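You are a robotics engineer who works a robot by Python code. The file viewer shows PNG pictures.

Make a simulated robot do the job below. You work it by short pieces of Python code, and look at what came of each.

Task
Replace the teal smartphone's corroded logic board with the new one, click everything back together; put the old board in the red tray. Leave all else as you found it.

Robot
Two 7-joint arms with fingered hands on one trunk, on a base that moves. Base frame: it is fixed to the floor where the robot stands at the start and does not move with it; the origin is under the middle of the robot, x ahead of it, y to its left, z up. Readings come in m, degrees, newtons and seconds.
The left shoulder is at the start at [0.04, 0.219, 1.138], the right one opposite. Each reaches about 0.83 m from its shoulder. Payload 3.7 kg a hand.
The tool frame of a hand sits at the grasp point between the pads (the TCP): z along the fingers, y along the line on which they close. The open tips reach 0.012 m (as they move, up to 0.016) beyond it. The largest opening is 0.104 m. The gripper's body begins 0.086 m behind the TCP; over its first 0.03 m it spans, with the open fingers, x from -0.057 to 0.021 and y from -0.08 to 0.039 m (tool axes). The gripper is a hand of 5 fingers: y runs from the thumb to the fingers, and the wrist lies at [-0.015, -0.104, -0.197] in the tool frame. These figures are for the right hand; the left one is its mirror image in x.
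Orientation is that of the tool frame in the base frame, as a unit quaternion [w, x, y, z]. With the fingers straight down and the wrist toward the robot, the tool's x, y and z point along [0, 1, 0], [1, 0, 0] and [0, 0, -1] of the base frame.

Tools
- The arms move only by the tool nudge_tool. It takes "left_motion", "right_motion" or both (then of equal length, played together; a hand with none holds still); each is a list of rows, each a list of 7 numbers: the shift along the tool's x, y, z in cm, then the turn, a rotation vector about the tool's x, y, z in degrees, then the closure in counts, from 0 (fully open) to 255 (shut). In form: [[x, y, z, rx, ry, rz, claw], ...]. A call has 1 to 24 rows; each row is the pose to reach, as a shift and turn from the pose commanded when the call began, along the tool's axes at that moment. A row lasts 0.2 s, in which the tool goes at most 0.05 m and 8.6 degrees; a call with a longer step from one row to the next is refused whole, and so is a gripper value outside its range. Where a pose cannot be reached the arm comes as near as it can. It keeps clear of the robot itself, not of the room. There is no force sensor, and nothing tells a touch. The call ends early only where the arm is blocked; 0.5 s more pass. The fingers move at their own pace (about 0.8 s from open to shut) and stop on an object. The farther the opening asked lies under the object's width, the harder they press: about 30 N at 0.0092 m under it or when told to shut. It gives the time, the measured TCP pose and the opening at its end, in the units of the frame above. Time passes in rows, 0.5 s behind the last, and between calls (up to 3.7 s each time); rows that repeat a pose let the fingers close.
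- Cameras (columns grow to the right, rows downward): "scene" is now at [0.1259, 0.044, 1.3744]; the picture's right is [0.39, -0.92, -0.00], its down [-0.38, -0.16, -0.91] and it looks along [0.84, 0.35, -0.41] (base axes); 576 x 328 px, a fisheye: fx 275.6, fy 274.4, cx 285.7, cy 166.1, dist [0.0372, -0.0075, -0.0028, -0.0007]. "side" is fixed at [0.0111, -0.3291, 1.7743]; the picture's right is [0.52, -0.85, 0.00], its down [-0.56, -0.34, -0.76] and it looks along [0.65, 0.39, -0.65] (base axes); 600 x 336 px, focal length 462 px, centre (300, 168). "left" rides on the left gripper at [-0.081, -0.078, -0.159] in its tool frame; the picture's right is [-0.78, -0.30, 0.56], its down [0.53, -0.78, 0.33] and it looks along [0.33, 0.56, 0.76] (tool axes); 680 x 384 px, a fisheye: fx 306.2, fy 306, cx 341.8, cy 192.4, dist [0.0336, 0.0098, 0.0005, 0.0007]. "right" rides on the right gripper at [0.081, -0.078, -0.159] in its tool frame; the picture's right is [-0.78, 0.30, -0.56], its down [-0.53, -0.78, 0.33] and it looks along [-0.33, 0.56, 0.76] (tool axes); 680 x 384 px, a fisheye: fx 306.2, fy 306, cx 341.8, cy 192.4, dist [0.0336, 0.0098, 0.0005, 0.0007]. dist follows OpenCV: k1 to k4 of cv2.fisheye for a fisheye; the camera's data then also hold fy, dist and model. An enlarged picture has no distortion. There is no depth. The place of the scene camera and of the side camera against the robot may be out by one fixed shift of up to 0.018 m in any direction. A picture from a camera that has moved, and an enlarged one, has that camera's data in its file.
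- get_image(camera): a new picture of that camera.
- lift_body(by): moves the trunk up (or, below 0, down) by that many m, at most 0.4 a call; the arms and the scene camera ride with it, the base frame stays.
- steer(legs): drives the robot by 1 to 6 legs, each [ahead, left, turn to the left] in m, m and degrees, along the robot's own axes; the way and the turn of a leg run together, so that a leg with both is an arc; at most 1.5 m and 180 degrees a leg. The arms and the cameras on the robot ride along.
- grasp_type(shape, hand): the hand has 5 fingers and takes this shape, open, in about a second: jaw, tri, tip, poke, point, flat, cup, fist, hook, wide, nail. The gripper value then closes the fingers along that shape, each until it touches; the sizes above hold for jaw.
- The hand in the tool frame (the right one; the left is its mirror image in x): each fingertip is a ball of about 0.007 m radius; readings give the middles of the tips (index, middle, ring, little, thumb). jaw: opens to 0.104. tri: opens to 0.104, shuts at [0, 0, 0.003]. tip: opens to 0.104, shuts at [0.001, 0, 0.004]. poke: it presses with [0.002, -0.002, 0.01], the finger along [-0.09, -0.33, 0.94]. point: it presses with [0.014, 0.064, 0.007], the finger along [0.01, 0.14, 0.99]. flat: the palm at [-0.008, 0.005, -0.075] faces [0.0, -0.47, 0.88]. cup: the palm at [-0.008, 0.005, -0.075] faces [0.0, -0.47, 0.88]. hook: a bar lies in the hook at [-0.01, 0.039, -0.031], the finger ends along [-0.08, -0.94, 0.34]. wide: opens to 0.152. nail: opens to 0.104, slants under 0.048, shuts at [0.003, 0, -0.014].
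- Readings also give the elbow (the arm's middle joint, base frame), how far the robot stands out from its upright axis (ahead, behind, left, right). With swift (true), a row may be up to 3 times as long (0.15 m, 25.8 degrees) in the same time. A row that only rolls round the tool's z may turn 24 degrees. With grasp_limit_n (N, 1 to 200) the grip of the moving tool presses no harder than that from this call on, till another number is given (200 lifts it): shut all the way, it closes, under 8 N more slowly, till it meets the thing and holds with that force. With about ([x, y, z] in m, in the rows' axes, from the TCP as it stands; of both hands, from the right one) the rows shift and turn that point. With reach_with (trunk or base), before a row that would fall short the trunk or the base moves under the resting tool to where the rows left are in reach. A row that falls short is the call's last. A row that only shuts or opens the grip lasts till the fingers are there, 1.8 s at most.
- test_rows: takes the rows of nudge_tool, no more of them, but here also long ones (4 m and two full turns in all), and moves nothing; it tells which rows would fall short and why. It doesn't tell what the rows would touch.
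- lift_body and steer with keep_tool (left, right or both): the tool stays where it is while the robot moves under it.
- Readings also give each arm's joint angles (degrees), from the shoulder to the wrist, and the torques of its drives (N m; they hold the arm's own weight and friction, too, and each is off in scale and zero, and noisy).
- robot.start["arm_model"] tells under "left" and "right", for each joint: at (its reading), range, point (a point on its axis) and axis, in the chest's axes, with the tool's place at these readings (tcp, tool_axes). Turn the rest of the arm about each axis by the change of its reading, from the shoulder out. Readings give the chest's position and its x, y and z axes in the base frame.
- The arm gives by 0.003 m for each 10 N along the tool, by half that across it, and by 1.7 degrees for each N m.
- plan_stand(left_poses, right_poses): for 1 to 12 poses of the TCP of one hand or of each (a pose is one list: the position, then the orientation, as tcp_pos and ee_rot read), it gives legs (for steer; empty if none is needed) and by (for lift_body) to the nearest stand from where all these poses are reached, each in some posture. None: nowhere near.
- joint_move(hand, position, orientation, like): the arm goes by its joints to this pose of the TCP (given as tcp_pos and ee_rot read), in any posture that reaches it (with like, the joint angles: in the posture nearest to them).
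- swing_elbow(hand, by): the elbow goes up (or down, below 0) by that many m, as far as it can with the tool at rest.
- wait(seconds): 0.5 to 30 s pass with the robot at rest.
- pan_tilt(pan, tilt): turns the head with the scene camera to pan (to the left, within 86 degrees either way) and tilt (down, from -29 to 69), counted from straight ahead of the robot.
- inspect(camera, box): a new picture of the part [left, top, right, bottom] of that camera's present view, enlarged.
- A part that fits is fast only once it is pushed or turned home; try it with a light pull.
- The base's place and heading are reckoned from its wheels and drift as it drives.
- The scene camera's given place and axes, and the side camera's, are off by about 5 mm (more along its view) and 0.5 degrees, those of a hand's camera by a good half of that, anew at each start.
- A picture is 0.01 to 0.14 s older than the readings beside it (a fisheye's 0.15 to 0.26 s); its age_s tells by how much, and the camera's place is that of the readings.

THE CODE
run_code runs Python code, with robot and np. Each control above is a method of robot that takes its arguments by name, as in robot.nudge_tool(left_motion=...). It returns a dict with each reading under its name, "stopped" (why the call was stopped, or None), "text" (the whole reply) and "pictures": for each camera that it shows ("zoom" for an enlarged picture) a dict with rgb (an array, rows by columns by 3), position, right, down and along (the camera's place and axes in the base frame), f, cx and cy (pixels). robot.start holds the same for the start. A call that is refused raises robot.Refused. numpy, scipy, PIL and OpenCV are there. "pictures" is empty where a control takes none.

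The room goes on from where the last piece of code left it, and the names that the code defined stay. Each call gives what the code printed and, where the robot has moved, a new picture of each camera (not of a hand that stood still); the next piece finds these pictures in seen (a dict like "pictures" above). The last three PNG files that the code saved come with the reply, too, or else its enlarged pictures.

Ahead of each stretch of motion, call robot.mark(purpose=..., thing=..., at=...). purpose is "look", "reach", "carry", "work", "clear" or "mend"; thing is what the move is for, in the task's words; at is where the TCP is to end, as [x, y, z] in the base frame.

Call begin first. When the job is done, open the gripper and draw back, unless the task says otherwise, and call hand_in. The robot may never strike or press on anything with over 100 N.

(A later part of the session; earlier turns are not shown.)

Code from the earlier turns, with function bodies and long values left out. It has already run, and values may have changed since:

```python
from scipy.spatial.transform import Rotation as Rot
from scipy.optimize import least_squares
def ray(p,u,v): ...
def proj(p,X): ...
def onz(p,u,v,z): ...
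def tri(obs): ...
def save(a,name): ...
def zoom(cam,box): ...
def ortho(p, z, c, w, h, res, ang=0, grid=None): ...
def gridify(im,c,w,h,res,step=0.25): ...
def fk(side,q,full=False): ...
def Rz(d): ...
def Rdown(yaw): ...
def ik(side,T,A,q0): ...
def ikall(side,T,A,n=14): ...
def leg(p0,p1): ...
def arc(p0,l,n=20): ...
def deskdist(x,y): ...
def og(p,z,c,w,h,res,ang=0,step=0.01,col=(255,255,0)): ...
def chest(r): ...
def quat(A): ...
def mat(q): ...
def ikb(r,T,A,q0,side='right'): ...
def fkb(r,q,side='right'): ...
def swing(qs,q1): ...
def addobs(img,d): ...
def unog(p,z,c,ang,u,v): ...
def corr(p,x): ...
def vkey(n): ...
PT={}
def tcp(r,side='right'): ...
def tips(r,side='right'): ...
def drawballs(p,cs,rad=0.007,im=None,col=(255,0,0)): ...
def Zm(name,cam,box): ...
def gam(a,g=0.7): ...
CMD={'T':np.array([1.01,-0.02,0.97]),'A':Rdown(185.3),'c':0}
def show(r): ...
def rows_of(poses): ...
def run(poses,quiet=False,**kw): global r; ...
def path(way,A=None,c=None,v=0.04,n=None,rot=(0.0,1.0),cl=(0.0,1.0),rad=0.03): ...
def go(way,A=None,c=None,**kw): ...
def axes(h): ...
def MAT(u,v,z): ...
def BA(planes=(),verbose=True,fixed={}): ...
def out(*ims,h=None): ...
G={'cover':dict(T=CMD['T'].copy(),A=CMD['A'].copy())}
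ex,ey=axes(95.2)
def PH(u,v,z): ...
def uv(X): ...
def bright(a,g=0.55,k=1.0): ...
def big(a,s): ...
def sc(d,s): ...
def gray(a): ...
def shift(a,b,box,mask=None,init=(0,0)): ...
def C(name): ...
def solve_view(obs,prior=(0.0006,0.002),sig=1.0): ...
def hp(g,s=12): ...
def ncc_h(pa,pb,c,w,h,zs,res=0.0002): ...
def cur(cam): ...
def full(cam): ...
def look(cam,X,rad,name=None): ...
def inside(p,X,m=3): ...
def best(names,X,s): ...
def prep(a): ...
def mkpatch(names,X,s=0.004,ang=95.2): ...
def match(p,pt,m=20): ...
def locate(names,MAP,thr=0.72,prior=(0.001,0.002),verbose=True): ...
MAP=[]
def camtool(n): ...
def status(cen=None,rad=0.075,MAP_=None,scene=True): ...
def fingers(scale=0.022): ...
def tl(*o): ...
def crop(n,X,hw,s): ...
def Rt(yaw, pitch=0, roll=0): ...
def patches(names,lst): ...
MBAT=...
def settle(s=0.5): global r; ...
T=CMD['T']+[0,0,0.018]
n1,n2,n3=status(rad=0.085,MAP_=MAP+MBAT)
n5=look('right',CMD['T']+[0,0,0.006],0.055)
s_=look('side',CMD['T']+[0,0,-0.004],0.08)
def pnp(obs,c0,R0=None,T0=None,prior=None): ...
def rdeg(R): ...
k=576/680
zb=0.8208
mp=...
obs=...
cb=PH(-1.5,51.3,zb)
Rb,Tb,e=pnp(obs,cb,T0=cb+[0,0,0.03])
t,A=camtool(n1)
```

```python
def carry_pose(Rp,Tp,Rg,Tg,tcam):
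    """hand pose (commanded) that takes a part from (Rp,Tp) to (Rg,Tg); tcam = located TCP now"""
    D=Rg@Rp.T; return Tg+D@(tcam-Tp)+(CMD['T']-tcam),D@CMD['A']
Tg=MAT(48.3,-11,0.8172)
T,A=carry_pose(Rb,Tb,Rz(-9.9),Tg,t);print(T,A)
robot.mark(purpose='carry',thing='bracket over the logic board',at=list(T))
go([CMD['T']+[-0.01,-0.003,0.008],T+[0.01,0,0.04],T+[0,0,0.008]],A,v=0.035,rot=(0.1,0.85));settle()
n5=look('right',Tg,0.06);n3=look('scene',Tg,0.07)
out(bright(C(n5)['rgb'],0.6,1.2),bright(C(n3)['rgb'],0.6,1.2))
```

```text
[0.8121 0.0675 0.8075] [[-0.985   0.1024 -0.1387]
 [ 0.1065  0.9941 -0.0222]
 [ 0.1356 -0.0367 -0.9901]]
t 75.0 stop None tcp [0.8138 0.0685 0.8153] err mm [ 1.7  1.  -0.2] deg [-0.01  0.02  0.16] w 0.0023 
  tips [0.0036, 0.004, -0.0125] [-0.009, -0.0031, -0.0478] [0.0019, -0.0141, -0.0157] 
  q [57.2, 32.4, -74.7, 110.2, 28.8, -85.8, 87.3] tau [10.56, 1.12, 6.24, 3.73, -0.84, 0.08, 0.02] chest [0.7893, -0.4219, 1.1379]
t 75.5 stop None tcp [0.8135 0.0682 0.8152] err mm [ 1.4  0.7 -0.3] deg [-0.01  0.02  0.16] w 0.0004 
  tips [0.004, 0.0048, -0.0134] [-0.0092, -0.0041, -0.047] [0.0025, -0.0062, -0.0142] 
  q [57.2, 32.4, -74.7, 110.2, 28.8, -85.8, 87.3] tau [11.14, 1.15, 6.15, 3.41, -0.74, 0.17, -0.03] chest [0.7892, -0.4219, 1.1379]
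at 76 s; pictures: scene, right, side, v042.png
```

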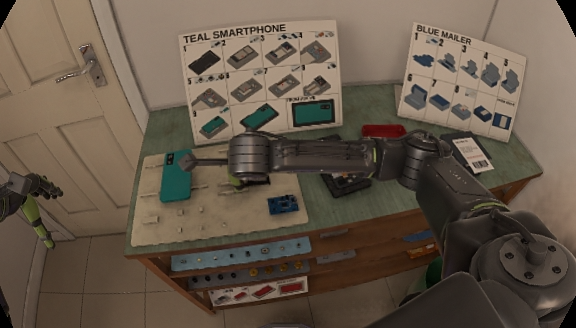

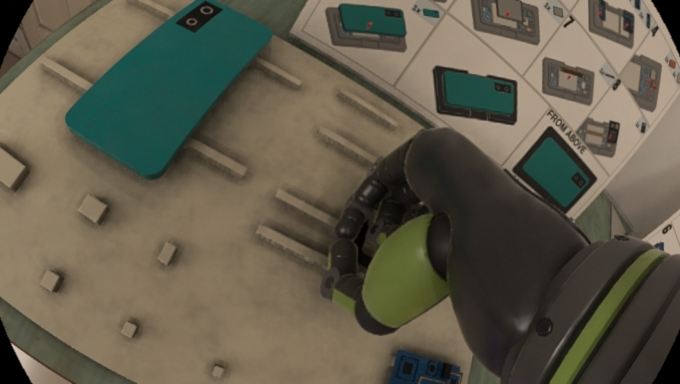

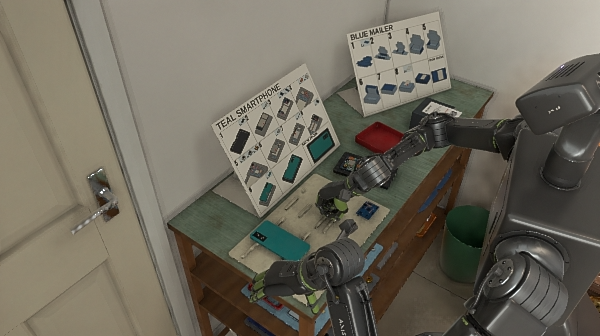

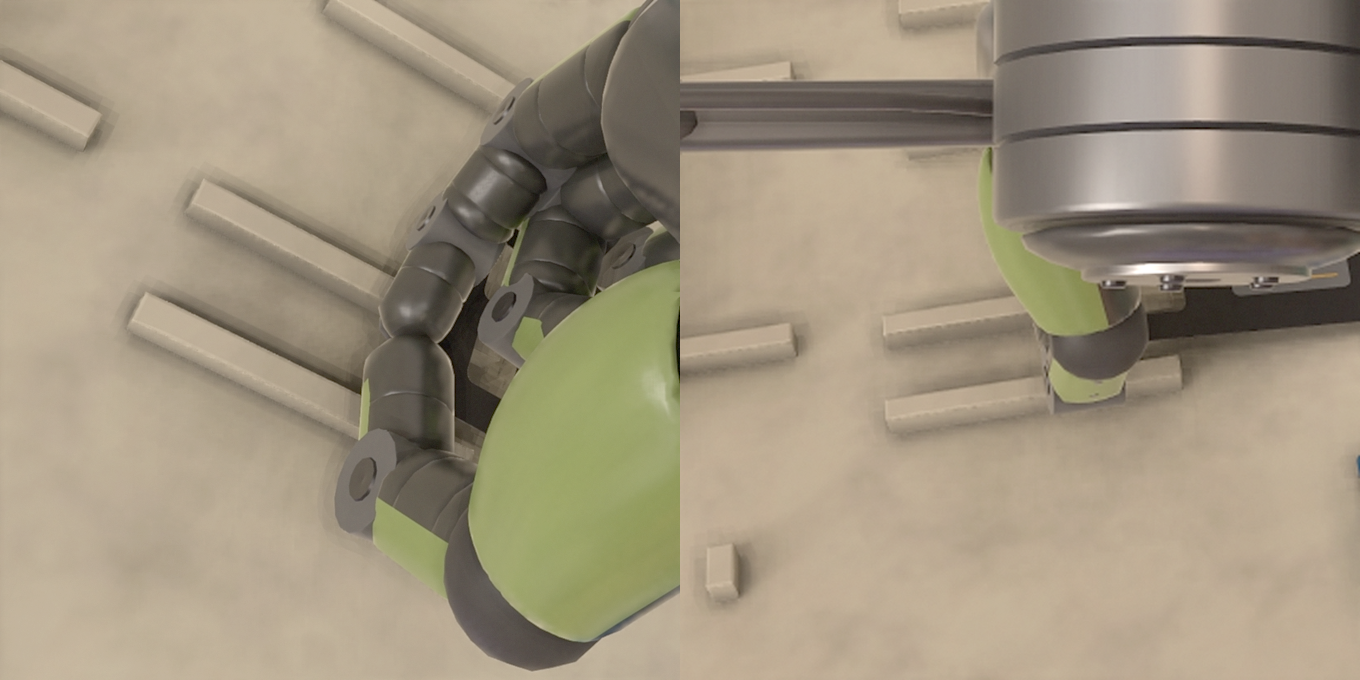

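```python
s_=look('side',Tg+[0.03,0,0],0.10)
out(big(bright(C(s_)['rgb'],0.6,1.5),2))
```

```text
at 76 s; pictures: v043.png
```

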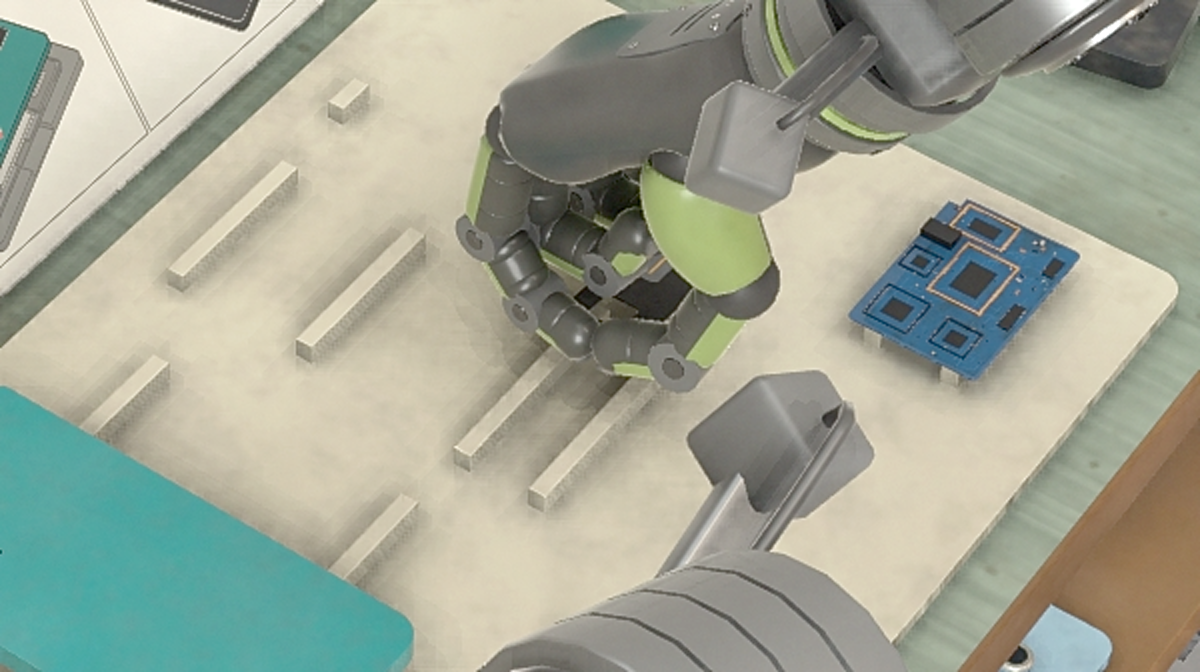

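```python
T=np.array([0.88,0.095,0.865])
robot.mark(purpose='mend',thing='bracket that slipped onto the mat',at=list(T))
go([CMD['T']+[0,0,0.045],T],Rdown(175.3),c=170,rot=(0.15,1.0),cl=(0.2,0.6));settle()
cb2=np.array([0.86,0.075,0.812])
n5=look('right',cb2,0.07);n3=look('scene',cb2,0.07);s_=look('side',cb2,0.10)
out(bright(C(n5)['rgb'],0.6,1.2),bright(C(n3)['rgb'],0.6,1.2));out(big(bright(C(s_)['rgb'],0.6,1.5),2))
```

```text
t 80.2 stop None tcp [0.8797 0.0955 0.865 ] err mm [-0.3  0.5  0. ] deg [-0.08 -0.08 -0.24] w 0.0343 
  tips [0.0012, 0.0241, -0.0144] [-0.0076, -0.0035, -0.0471] [0.0021, -0.0253, -0.0145] 
  q [68.5, 45.0, -71.3, 88.4, 99.1, -64.0, -43.0] tau [12.05, 2.68, 7.18, 2.37, 0.25, 0.57, 0.02] chest [0.7906, -0.4235, 1.1355]
t 80.7 stop None tcp [0.8802 0.0954 0.8649] err mm [ 0.2  0.4 -0.1] deg [-0.08 -0.08 -0.24] w 0.0343 
  tips [0.0012, 0.0241, -0.0144] [-0.0076, -0.0035, -0.0471] [0.0021, -0.0253, -0.0145] 
  q [68.5, 45.1, -71.3, 88.5, 99.1, -64.0, -43.0] tau [12.12, 3.21, 7.12, 2.18, 0.31, 0.52, 0.0] chest [0.7906, -0.4235, 1.1355]
at 81 s; pictures: scene, right, side, v044.png, v045.png
```

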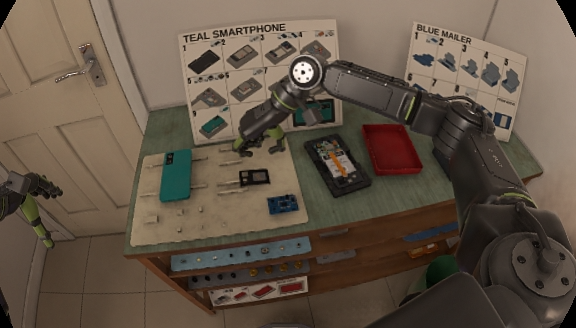

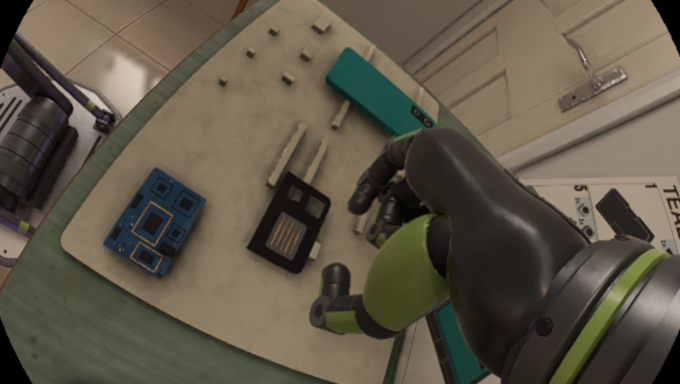

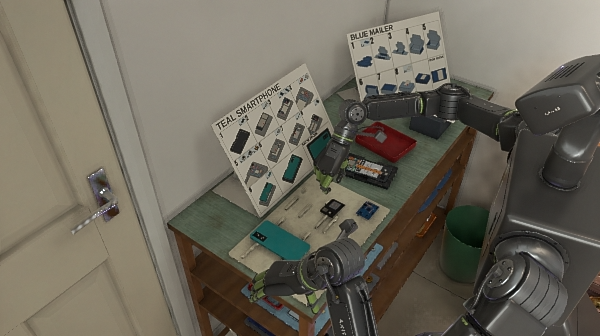

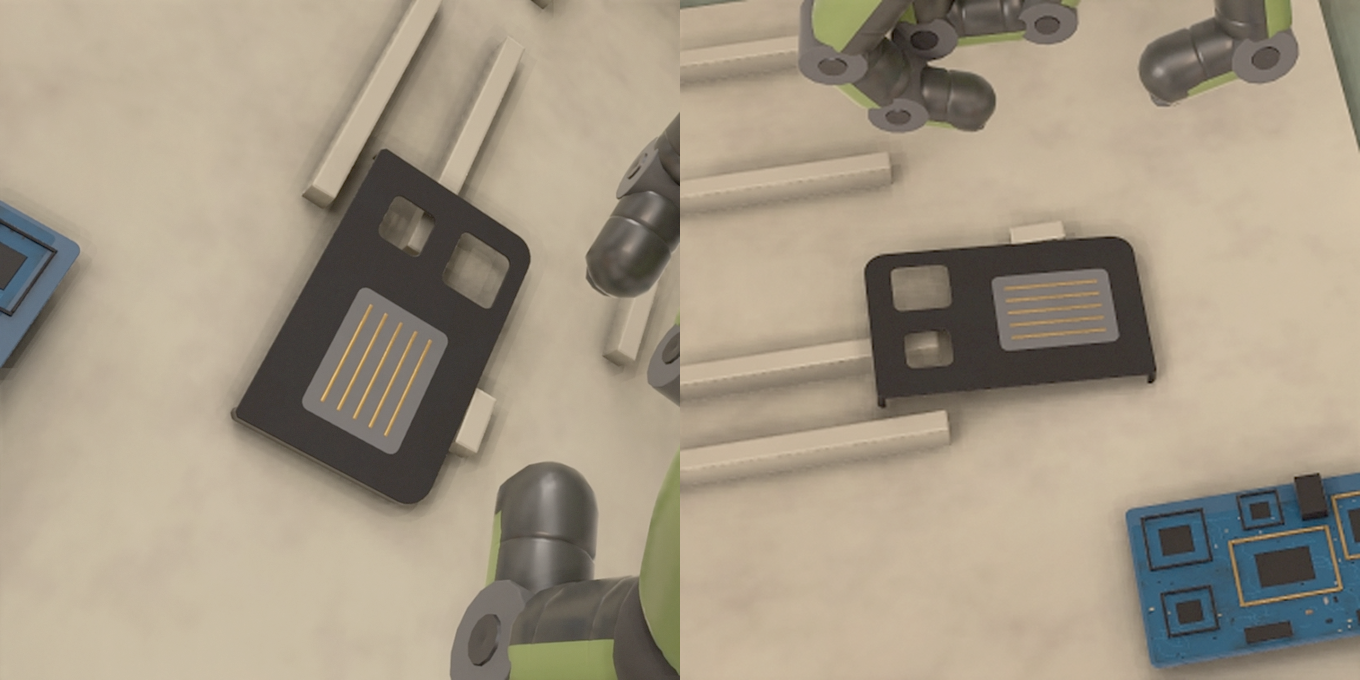

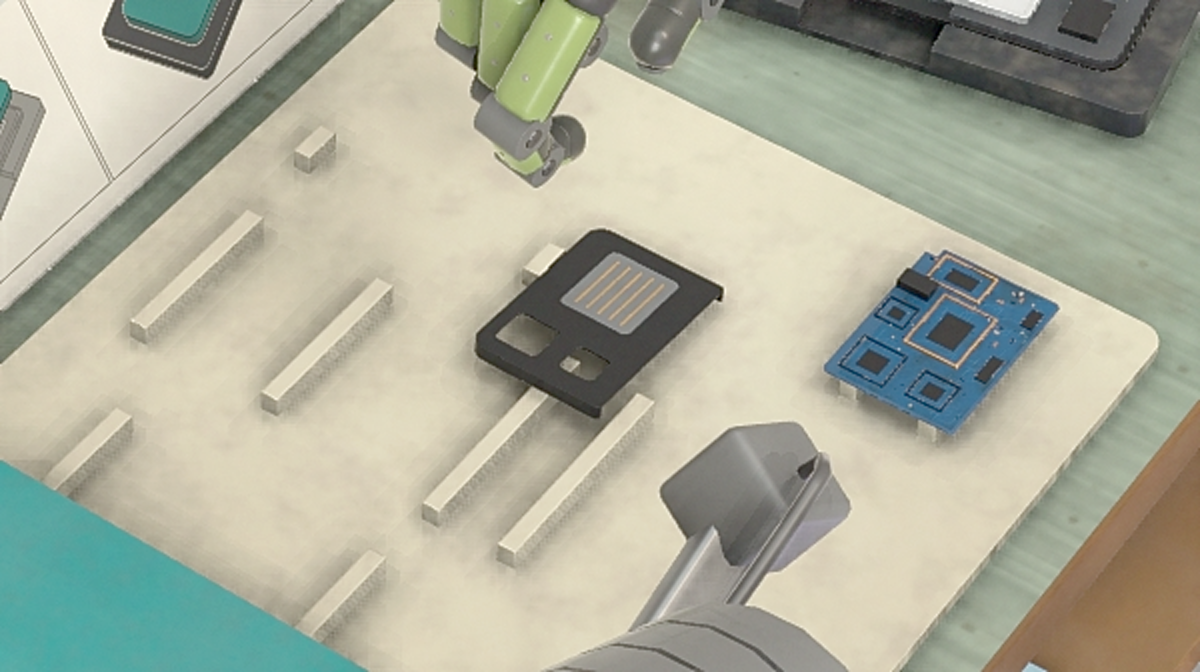

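```python
BRK_IMG=(n5,n3,s_)
n4=look('scene',PH(0,0,0.815),0.11);n3=look('scene',PH(0,45,0.815),0.05);locate([n4,n3],MAP+MBAT,0.6)
SC_BOARD=n3
out(big(bright(C(n3)['rgb'],0.6,1.2),1.7))
s2=look('side',PH(0,30,0.815),0.05);out(big(bright(C(s2)['rgb'],0.6,1.5),2))
```

```text
locate scene 62 patches; offset [ 0.02 -0.75  1.72 -0.41 -1.06  1.66] median res 0.76
at 81 s; pictures: v046.png, v047.png
```

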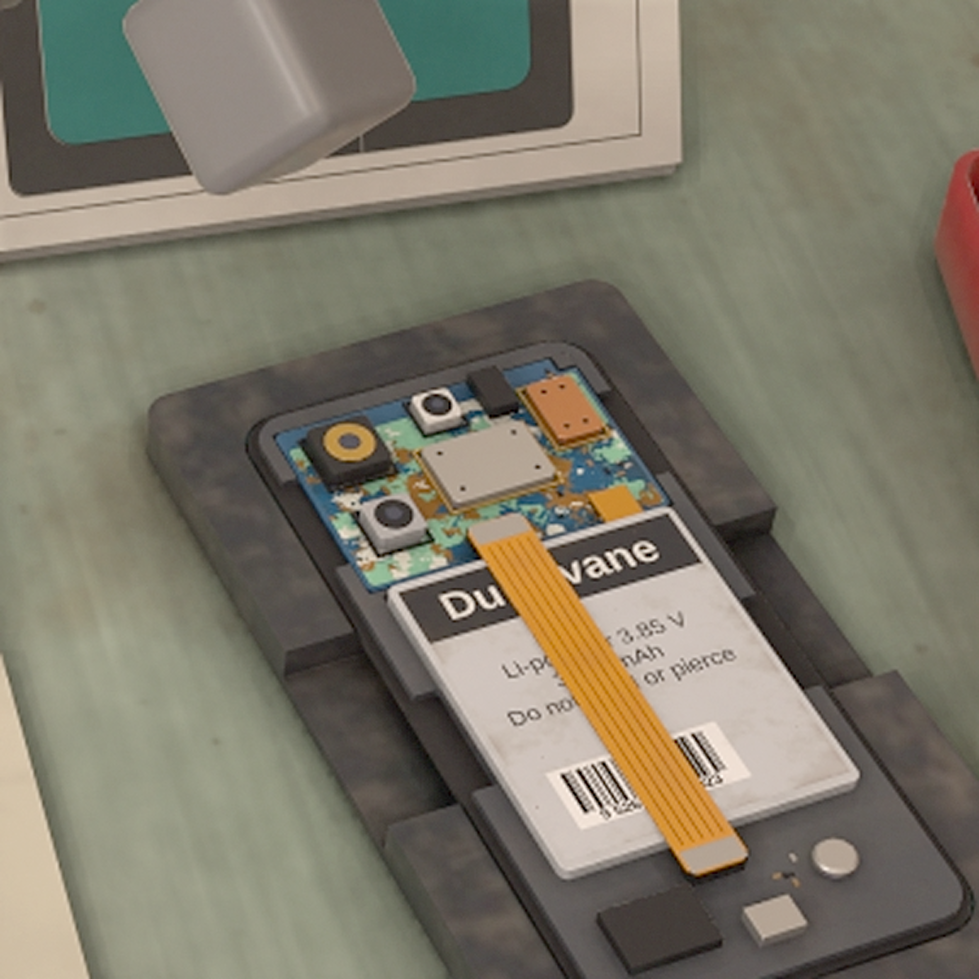

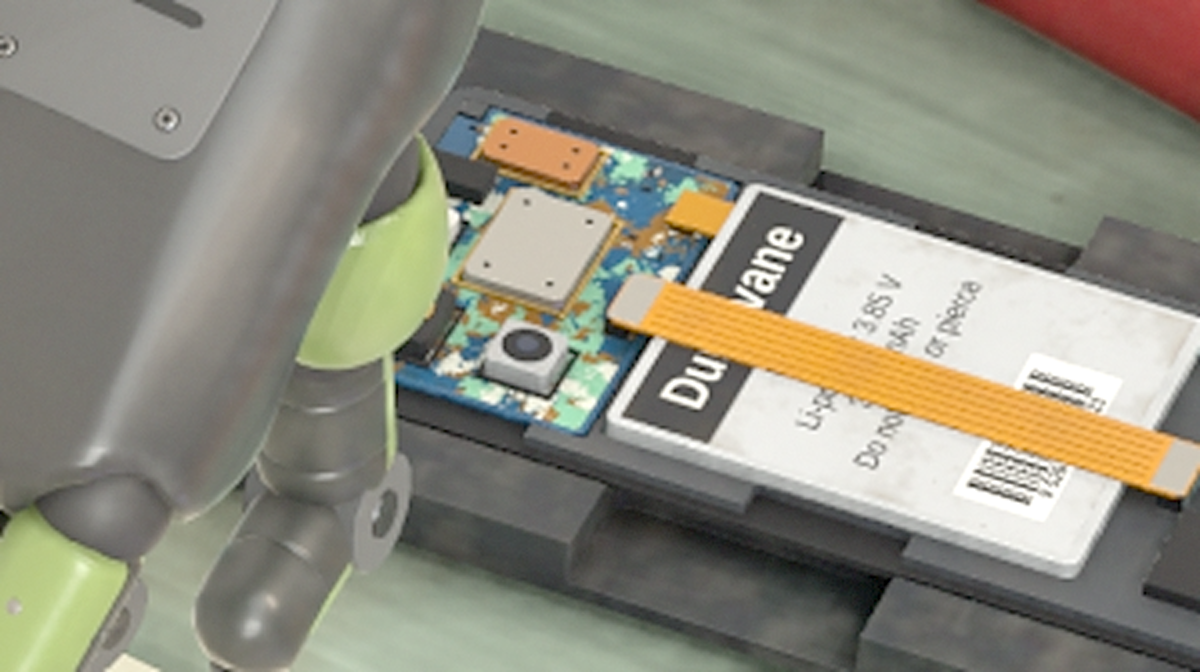

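```python
T=PH(-5.2,-9,0.822)
robot.mark(purpose='reach',thing='flex cable',at=list(PH(-5.2,-9,0.811)))
go([T+[-0.02,0.003,0.04],T],Rdown(185.2),c=215,v=0.035,rot=(0,0.7),cl=(0,0.6));settle()
n1,n2,n3=status(rad=0.07,MAP_=MAP+MBAT)
n5=look('right',CMD['T']+[0,0,0.012],0.03)
out(bright(C(n5)['rgb'],0.6,1.2),bright(C(n3)['rgb'],0.6,1.2))
out(bright(og(C(n1),0.8197,PH(-5.2,-9,0),0.06,0.11,0.00012,95.2,0.005),0.6,1.2),bright(og(C(SC_BOARD),0.8197,PH(-5.2,-9,0),0.06,0.11,0.00012,95.2,0.005),0.6,1.2))
```

```text
t 83.6 stop None tcp [1.0594 0.0652 0.8222] err mm [-1.   0.1  0.2] deg [-0.    0.   -0.09] w 0.0158 
  tips [0.003, 0.0156, -0.0137] [-0.0095, -0.0043, -0.0477] [0.0025, -0.0159, -0.0148] 
  q [59.8, 62.9, -68.1, 81.3, 114.2, -73.3, -79.8] tau [10.23, 6.68, 6.94, 1.98, 0.46, 0.16, 0.01] chest [0.7903, -0.4224, 1.1356]
t 84.1 stop None tcp [1.0595 0.0653 0.8223] err mm [-0.9  0.2  0.3] deg [-0.    0.   -0.09] w 0.0158 
  tips [0.003, 0.0156, -0.0137] [-0.0095, -0.0043, -0.0477] [0.0025, -0.0159, -0.0148] 
  q [59.8, 62.9, -68.1, 81.3, 114.3, -73.3, -79.8] tau [9.7, 6.45, 6.77, 1.58, 0.54, 0.08, 0.0] chest [0.7903, -0.4224, 1.1356]
locate right 40 patches; offset [ 0.77 -0.63  2.38  1.58 -0.33  0.45] median res 0.56
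cam TCP [ -5.9  -7.6 821.2] cmd [ -5.2  -9.  822. ] read [ -6.1  -8.7 822.3] rot [-0.03 -0.07 -0.06]
locate scene 50 patches; offset [-0.27 -1.03  1.26 -0.74 -0.95  1.4 ] median res 0.61
at 84 s; pictures: scene, right, side, v048.png, v049.png
```

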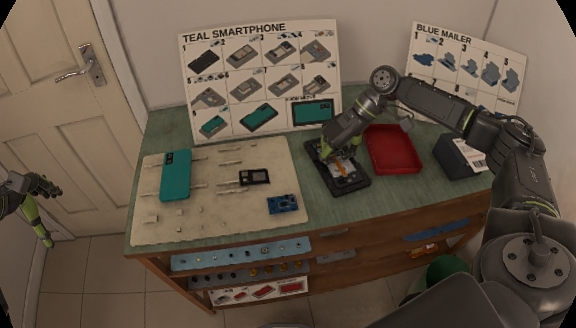

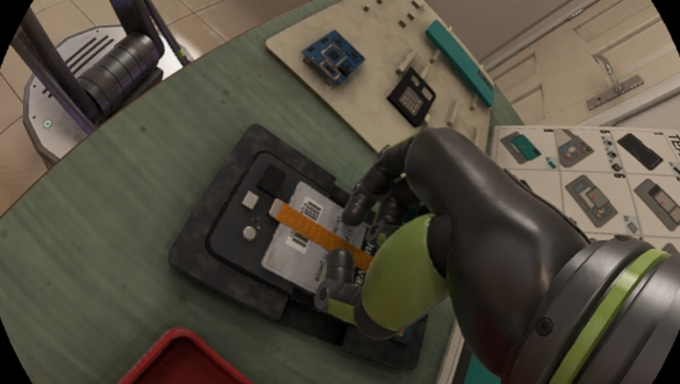

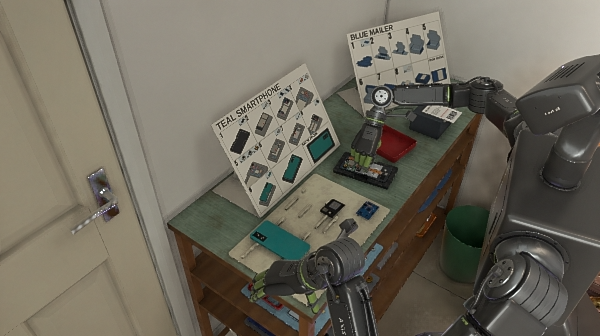

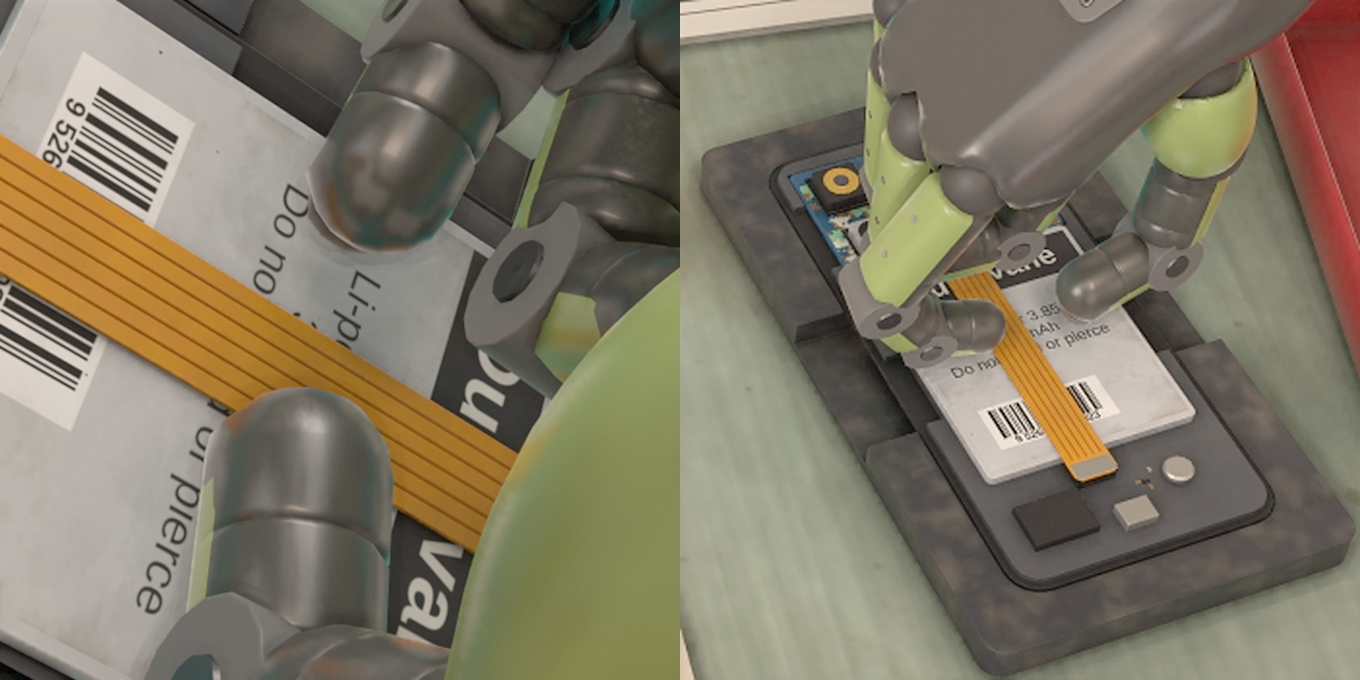

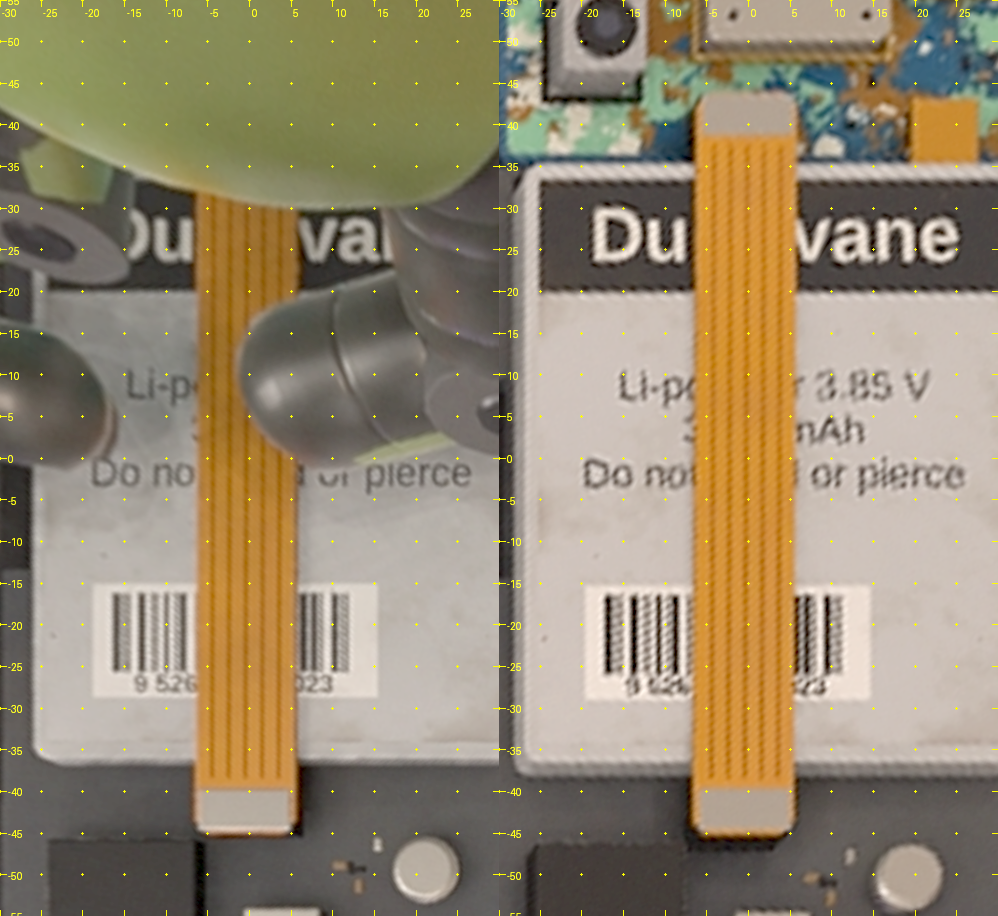

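```python
t,A=camtool(n1);k=576/680
ci=tri([(C(n5),388,180),(C(n3),295*k,326*k)])[0];ct=tri([(C(n5),298,478),(C(n3),408*k,286*k)])[0]
print(uv(ci),uv(ct),A.T@(ci-t),A.T@(ct-t))
mid=uv((ci+ct)/2)
T=CMD['T']+ex*(-5.5-mid[0])/1000+ey*(-9.6-mid[1])/1000;T[2]=0.8112
go([T+[0,0,0.003],T],n=4,rad=0.002);settle()
n1,n2,n3=status(rad=0.07,MAP_=MAP+MBAT,scene=False)
run([(T,CMD['A'],255)],grasp_limit_n=6);settle()
n1,n2,n3=status(rad=0.07,MAP_=MAP+MBAT)
n5=look('right',CMD['T']+[0,0,0.012],0.03)
out(bright(C(n5)['rgb'],0.6,1.2),bright(C(n3)['rgb'],0.6,1.2))
```

```text
[-20.4 -10.1 835.8] [ 11.5 -10.8 839. ] [ 0.0025  0.0144 -0.0147] [ 0.0031 -0.0174 -0.0178]
t 85.2 stop None tcp [1.0587 0.0645 0.8106] err mm [-0.5 -1.3 -0.6] deg [-0.08  0.08 -0.09] w 0.0159 
  tips [0.003, 0.0156, -0.0137] [-0.0095, -0.0043, -0.0477] [0.0025, -0.0159, -0.0148] 
  q [58.8, 62.2, -68.2, 80.6, 114.0, -72.4, -80.5] tau [9.56, 5.76, 6.58, 1.87, 0.43, 0.13, -0.03] chest [0.7903, -0.4224, 1.1356]
t 86.0 stop None tcp [1.0587 0.0646 0.8107] err mm [-0.5 -1.2 -0.5] deg [-0.    0.   -0.09] w 0.0167 
  tips [0.0028, 0.0162, -0.0147] [-0.0079, -0.0045, -0.0477] [0.0025, -0.0159, -0.0148] 
  q [58.8, 62.3, -68.2, 80.6, 113.9, -72.4, -80.5] tau [9.86, 6.49, 6.61, 1.91, 0.51, 0.07, -0.03] chest [0.7903, -0.4225, 1.1356]
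locate right 35 patches; offset [ 0.74 -0.99  0.46  0.8   0.97 -1.96] median res 0.68
cam TCP [ -7.6  -7.3 810.7] cmd [ -6.3  -8.2 811.2] read [ -6.9  -9.4 810.7] rot [-0.04 -0.02 -0.09]
t 88.1 stop None tcp [1.0586 0.0646 0.8111] err mm [-0.6 -1.2 -0.1] deg [-0.    0.   -0.09] w 0.0 
  tips [0.0054, 0.0038, -0.0138] [-0.0082, -0.0048, -0.0501] [0.0028, -0.0076, -0.0147] 
  q [58.8, 62.2, -68.2, 80.6, 114.0, -72.4, -80.5] tau [9.0, 6.06, 6.38, 1.43, 0.34, 0.09, -0.06] chest [0.7902, -0.4226, 1.1356]
t 88.6 stop None tcp [1.0585 0.0647 0.811 ] err mm [-0.7 -1.1 -0.2] deg [-0.    0.   -0.09] w 0.0 
  tips [0.0054, 0.0038, -0.0138] [-0.0074, -0.0044, -0.0538] [0.0028, -0.0076, -0.0147] 
  q [58.8, 62.2, -68.2, 80.6, 113.9, -72.4, -80.5] tau [9.34, 6.67, 6.39, 1.81, 0.41, -0.04, -0.04] chest [0.7902, -0.4225, 1.1356]
locate right 36 patches; offset [ 0.71 -0.91  0.62  1.1   1.11 -2.62] median res 0.60
cam TCP [ -7.9  -7.1 810.9] cmd [ -6.3  -8.2 811.2] read [ -7.1  -9.2 811. ] rot [-0.03 -0.02 -0.06]
locate scene 42 patches; offset [-0.24 -1.08  0.99 -0.77 -1.    0.94] median res 0.78
at 89 s; pictures: scene, right, side, v050.png
```

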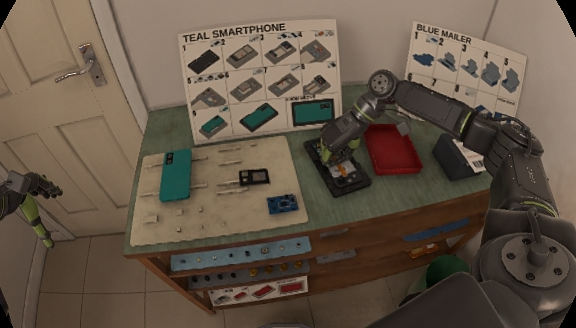

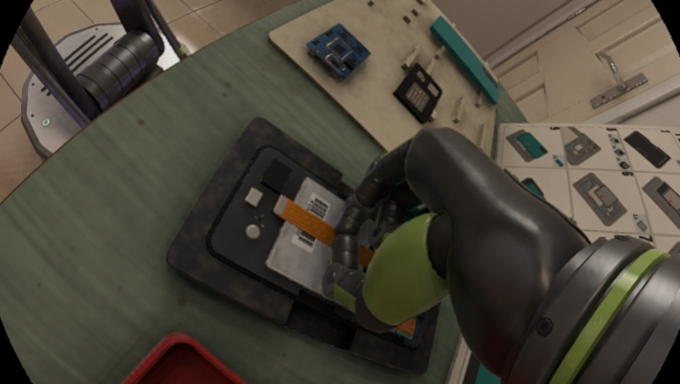

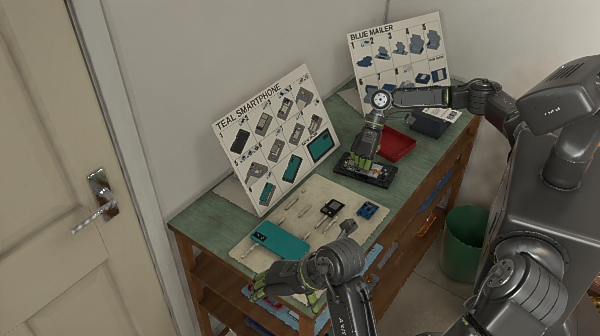

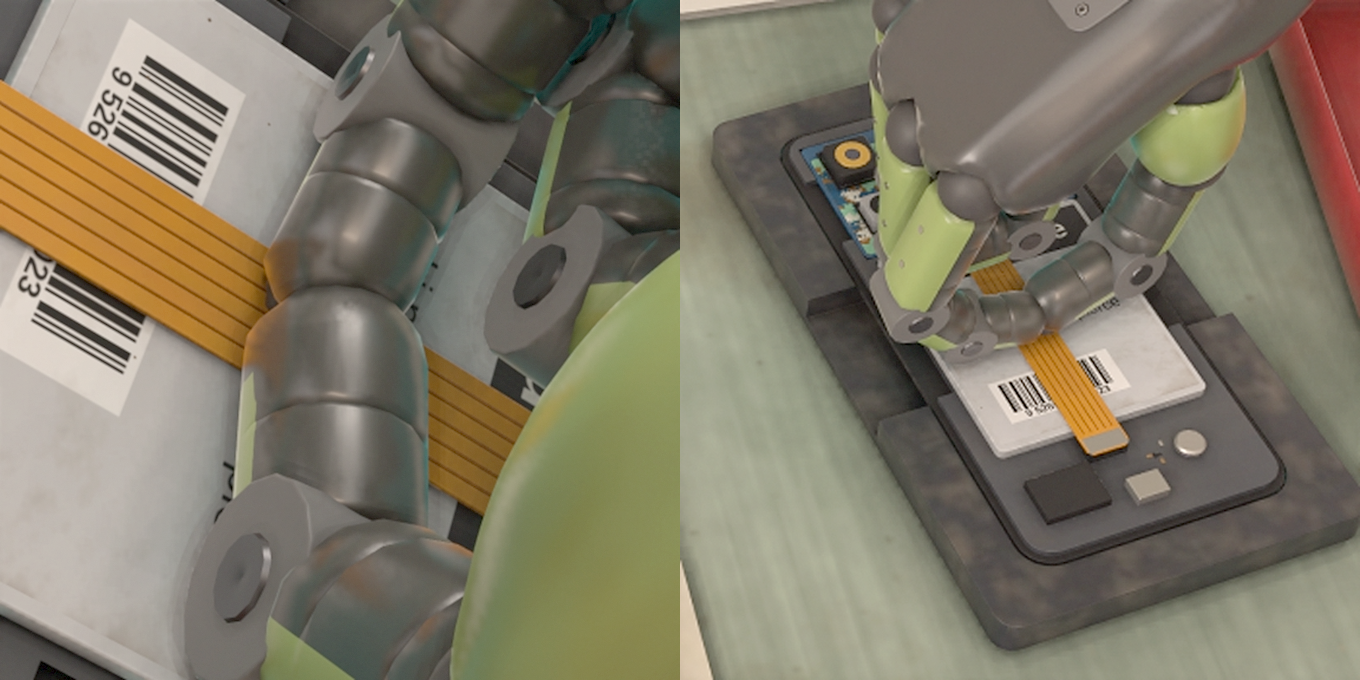

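```python
robot.mark(purpose='mend',thing='flex cable',at=list(PH(-5.5,-8.2,0.8085)))
T=PH(-5.3,-8.2,0.8085)
run([(T+[0,0,0.004],CMD['A'],222)]*3,quiet=True)
go([T],n=2);settle()
n1,n2,n3=status(rad=0.07,MAP_=MAP+MBAT)
n5=look('right',CMD['T']+[0,0,0.012],0.03)
out(bright(C(n5)['rgb'],0.6,1.2),bright(C(n3)['rgb'],0.6,1.2))
```

```text
t 90.5 stop None tcp [1.0598 0.0669 0.8095] err mm [-0.4  1.   1. ] deg [-0.    0.   -0.09] w 0.0137 
  tips [0.003, 0.0144, -0.0139] [-0.0091, -0.0043, -0.047] [0.0021, -0.0151, -0.0147] 
  q [58.6, 62.2, -68.1, 80.2, 114.0, -72.5, -80.9] tau [8.51, 5.63, 5.76, 1.16, 0.23, 0.05, -0.07] chest [0.7901, -0.4229, 1.1357]
t 91.0 stop None tcp [1.0599 0.0669 0.8094] err mm [-0.3  1.   0.9] deg [-0.    0.   -0.09] w 0.0138 
  tips [0.003, 0.0144, -0.0139] [-0.0091, -0.0043, -0.047] [0.0021, -0.0151, -0.0147] 
  q [58.6, 62.2, -68.1, 80.2, 114.0, -72.5, -80.9] tau [8.74, 5.9, 5.89, 1.68, 0.23, 0.11, -0.06] chest [0.7901, -0.4228, 1.1356]
locate right 34 patches; offset [ 0.69 -0.05  1.87  1.64  1.    0.92] median res 0.57
cam TCP [ -6.6  -6.9 810.3] cmd [ -5.3  -8.2 808.5] read [ -5.5  -7.2 809.4] rot [ 0.01 -0.01 -0.09]
locate scene 44 patches; offset [-0.22 -2.13  0.73 -2.33 -1.14  1.89] median res 0.73
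at 91 s; pictures: scene, right, side, v051.png
```

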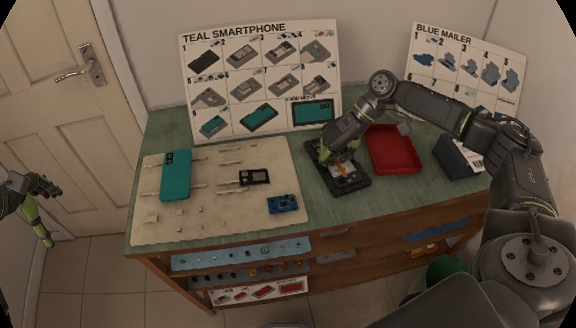

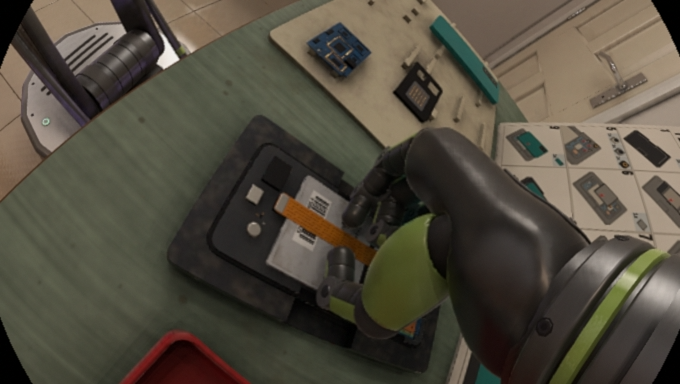

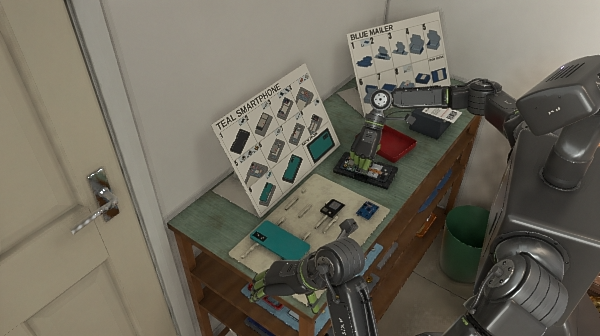

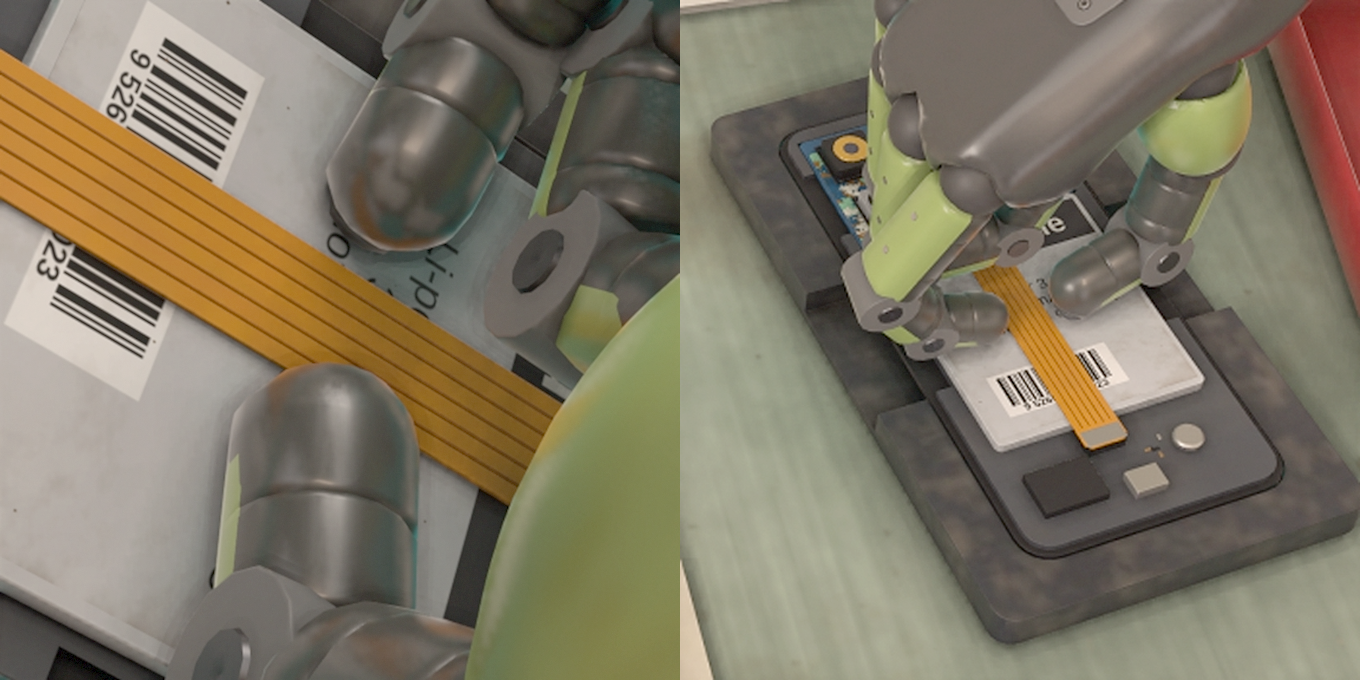

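```python
T=CMD['T']+[0,0,-0.0008]
run([(T,CMD['A'],222),(T,CMD['A'],255)],grasp_limit_n=6);settle()
n1,n2,n3=status(rad=0.07,MAP_=MAP+MBAT)
n5=look('right',CMD['T']+[0,0,0.012],0.03)
out(bright(C(n5)['rgb'],0.6,1.2),bright(C(n3)['rgb'],0.6,1.2))
```

```text
t 92.0 stop None tcp [1.057  0.0666 0.8092] err mm [-3.2  0.7  1.5] deg [-0.01  0.16 -0.09] w 0.0091 
  tips [0.0039, 0.0102, -0.0146] [-0.0091, -0.0043, -0.047] [0.0023, -0.0126, -0.015] 
  q [58.6, 62.0, -68.1, 80.1, 114.0, -72.5, -80.8] tau [8.55, 6.26, 5.54, 0.69, -0.04, 0.11, -0.13] chest [0.7891, -0.4238, 1.1346]
t 92.6 stop None tcp [1.0572 0.0666 0.8089] err mm [-3.   0.7  1.2] deg [-0.01  0.16 -0.09] w 0.0081 
  tips [0.0039, 0.0102, -0.0146] [-0.0103, -0.0043, -0.0532] [0.0023, -0.0126, -0.015] 
  q [58.6, 62.0, -68.1, 80.2, 114.0, -72.4, -80.8] tau [8.46, 7.12, 5.22, 1.2, -0.01, -0.13, -0.04] chest [0.7893, -0.4236, 1.1346]
locate right 33 patches; offset [-0.58 -0.73  0.89  0.66  0.65 -1.95] median res 0.65
cam TCP [ -8.   -6.3 810. ] cmd [ -5.3  -8.2 807.7] read [ -8.3  -7.2 808.9] rot [ 0.13  0.04 -0.09]
locate scene 43 patches; offset [-0.13 -0.85  1.56 -0.56 -1.16  1.37] median res 0.69
at 93 s; pictures: scene, right, side, v052.png
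```

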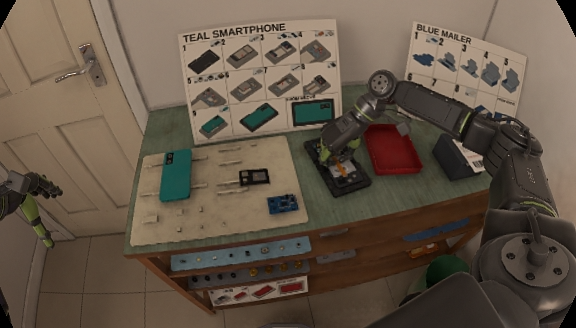

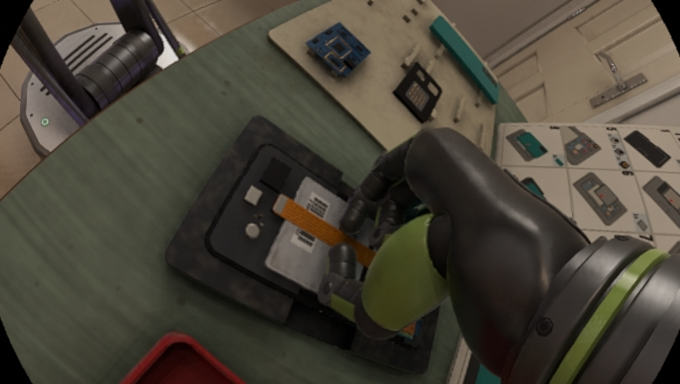

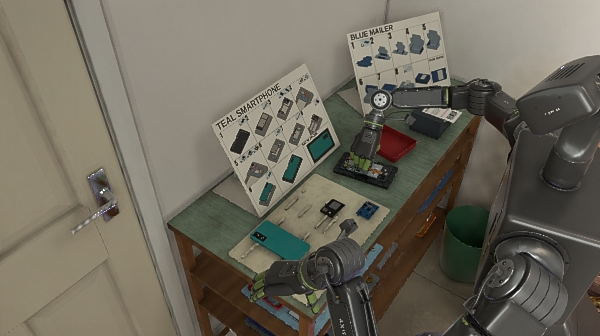

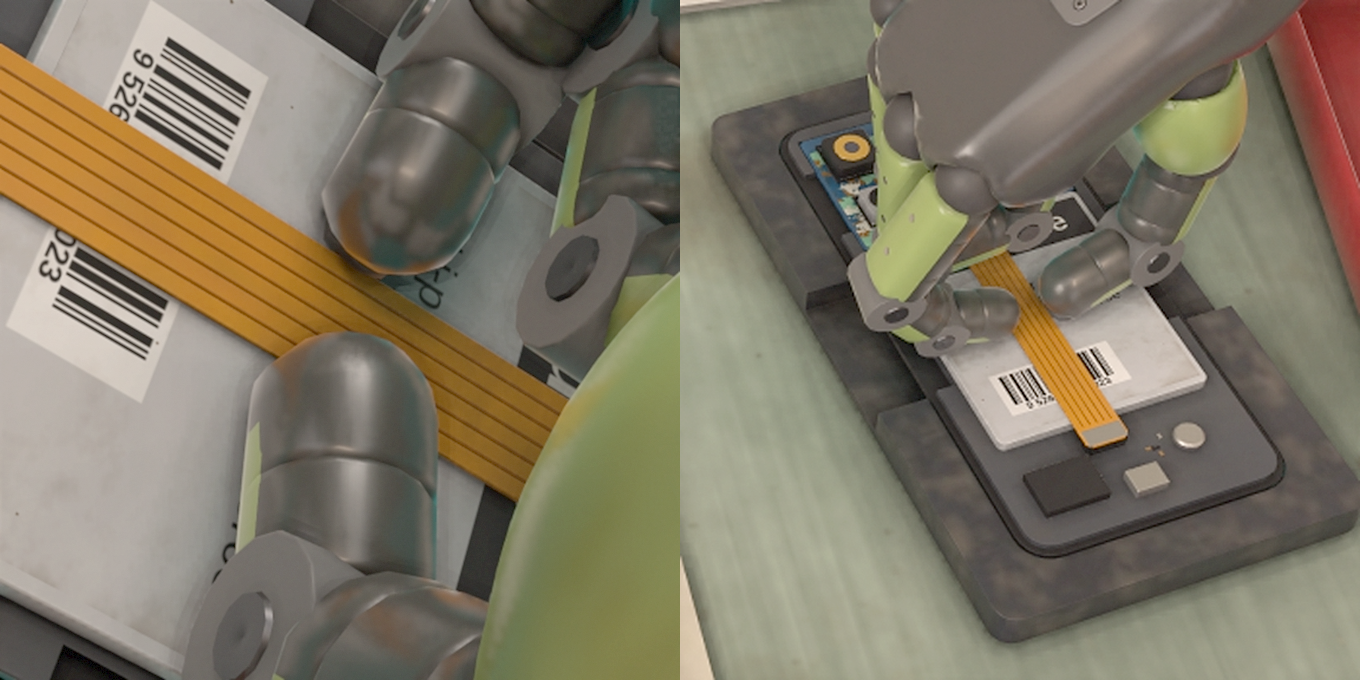

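```python
G['flex']=dict(T=CMD['T'].copy(),cam=camtool(n1),img=n2,img1=n1)
T=PH(-6.3,-8.2,0.8077)
robot.mark(purpose='work',thing='flex cable',at=list(T+[0,0,0.016]))
run([(T+[0,0,dz],CMD['A'],255) for dz in(0.004,0.010,0.016)]);settle()
n1,n2,n3=status(rad=0.07,MAP_=MAP+MBAT)
n5=look('right',CMD['T']+[0,0,0.005],0.05)
out(bright(C(n5)['rgb'],0.6,1.2),bright(C(n3)['rgb'],0.6,1.2))
```

```text
t 93.8 stop None tcp [1.0594 0.0666 0.8226] err mm [ 0.2  0.8 -1.1] deg [-0.    0.   -0.09] w 0.0 
  tips [0.004, 0.0046, -0.0129] [-0.0087, -0.0037, -0.0481] [0.0024, -0.0085, -0.0145] 
  q [59.7, 62.7, -67.4, 81.3, 113.9, -73.7, -79.4] tau [9.73, 5.93, 6.89, 1.68, 0.5, 0.06, -0.04] chest [0.7914, -0.4229, 1.135]
t 94.3 stop None tcp [1.0592 0.0666 0.8225] err mm [-0.   0.8 -1.2] deg [-0.    0.   -0.09] w 0.0 
  tips [0.0047, 0.0035, -0.0137] [-0.0087, -0.0043, -0.0505] [0.0039, -0.0069, -0.0151] 
  q [59.7, 62.7, -67.4, 81.3, 113.9, -73.7, -79.4] tau [9.51, 5.64, 6.76, 1.79, 0.53, 0.1, -0.02] chest [0.7913, -0.4229, 1.135]
locate right 40 patches; offset [ 0.24 -0.33  0.49  0.69  0.35 -0.68] median res 0.79
cam TCP [ -7.1  -6.5 823.3] cmd [ -6.3  -8.2 823.7] read [ -6.3  -7.4 822.5] rot [ 0.1  -0.03 -0.06]
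locate scene 45 patches; offset [ 0.11 -0.88  1.43 -0.61 -1.57  1.38] median res 0.83
at 94 s; pictures: scene, right, side, v053.png
```

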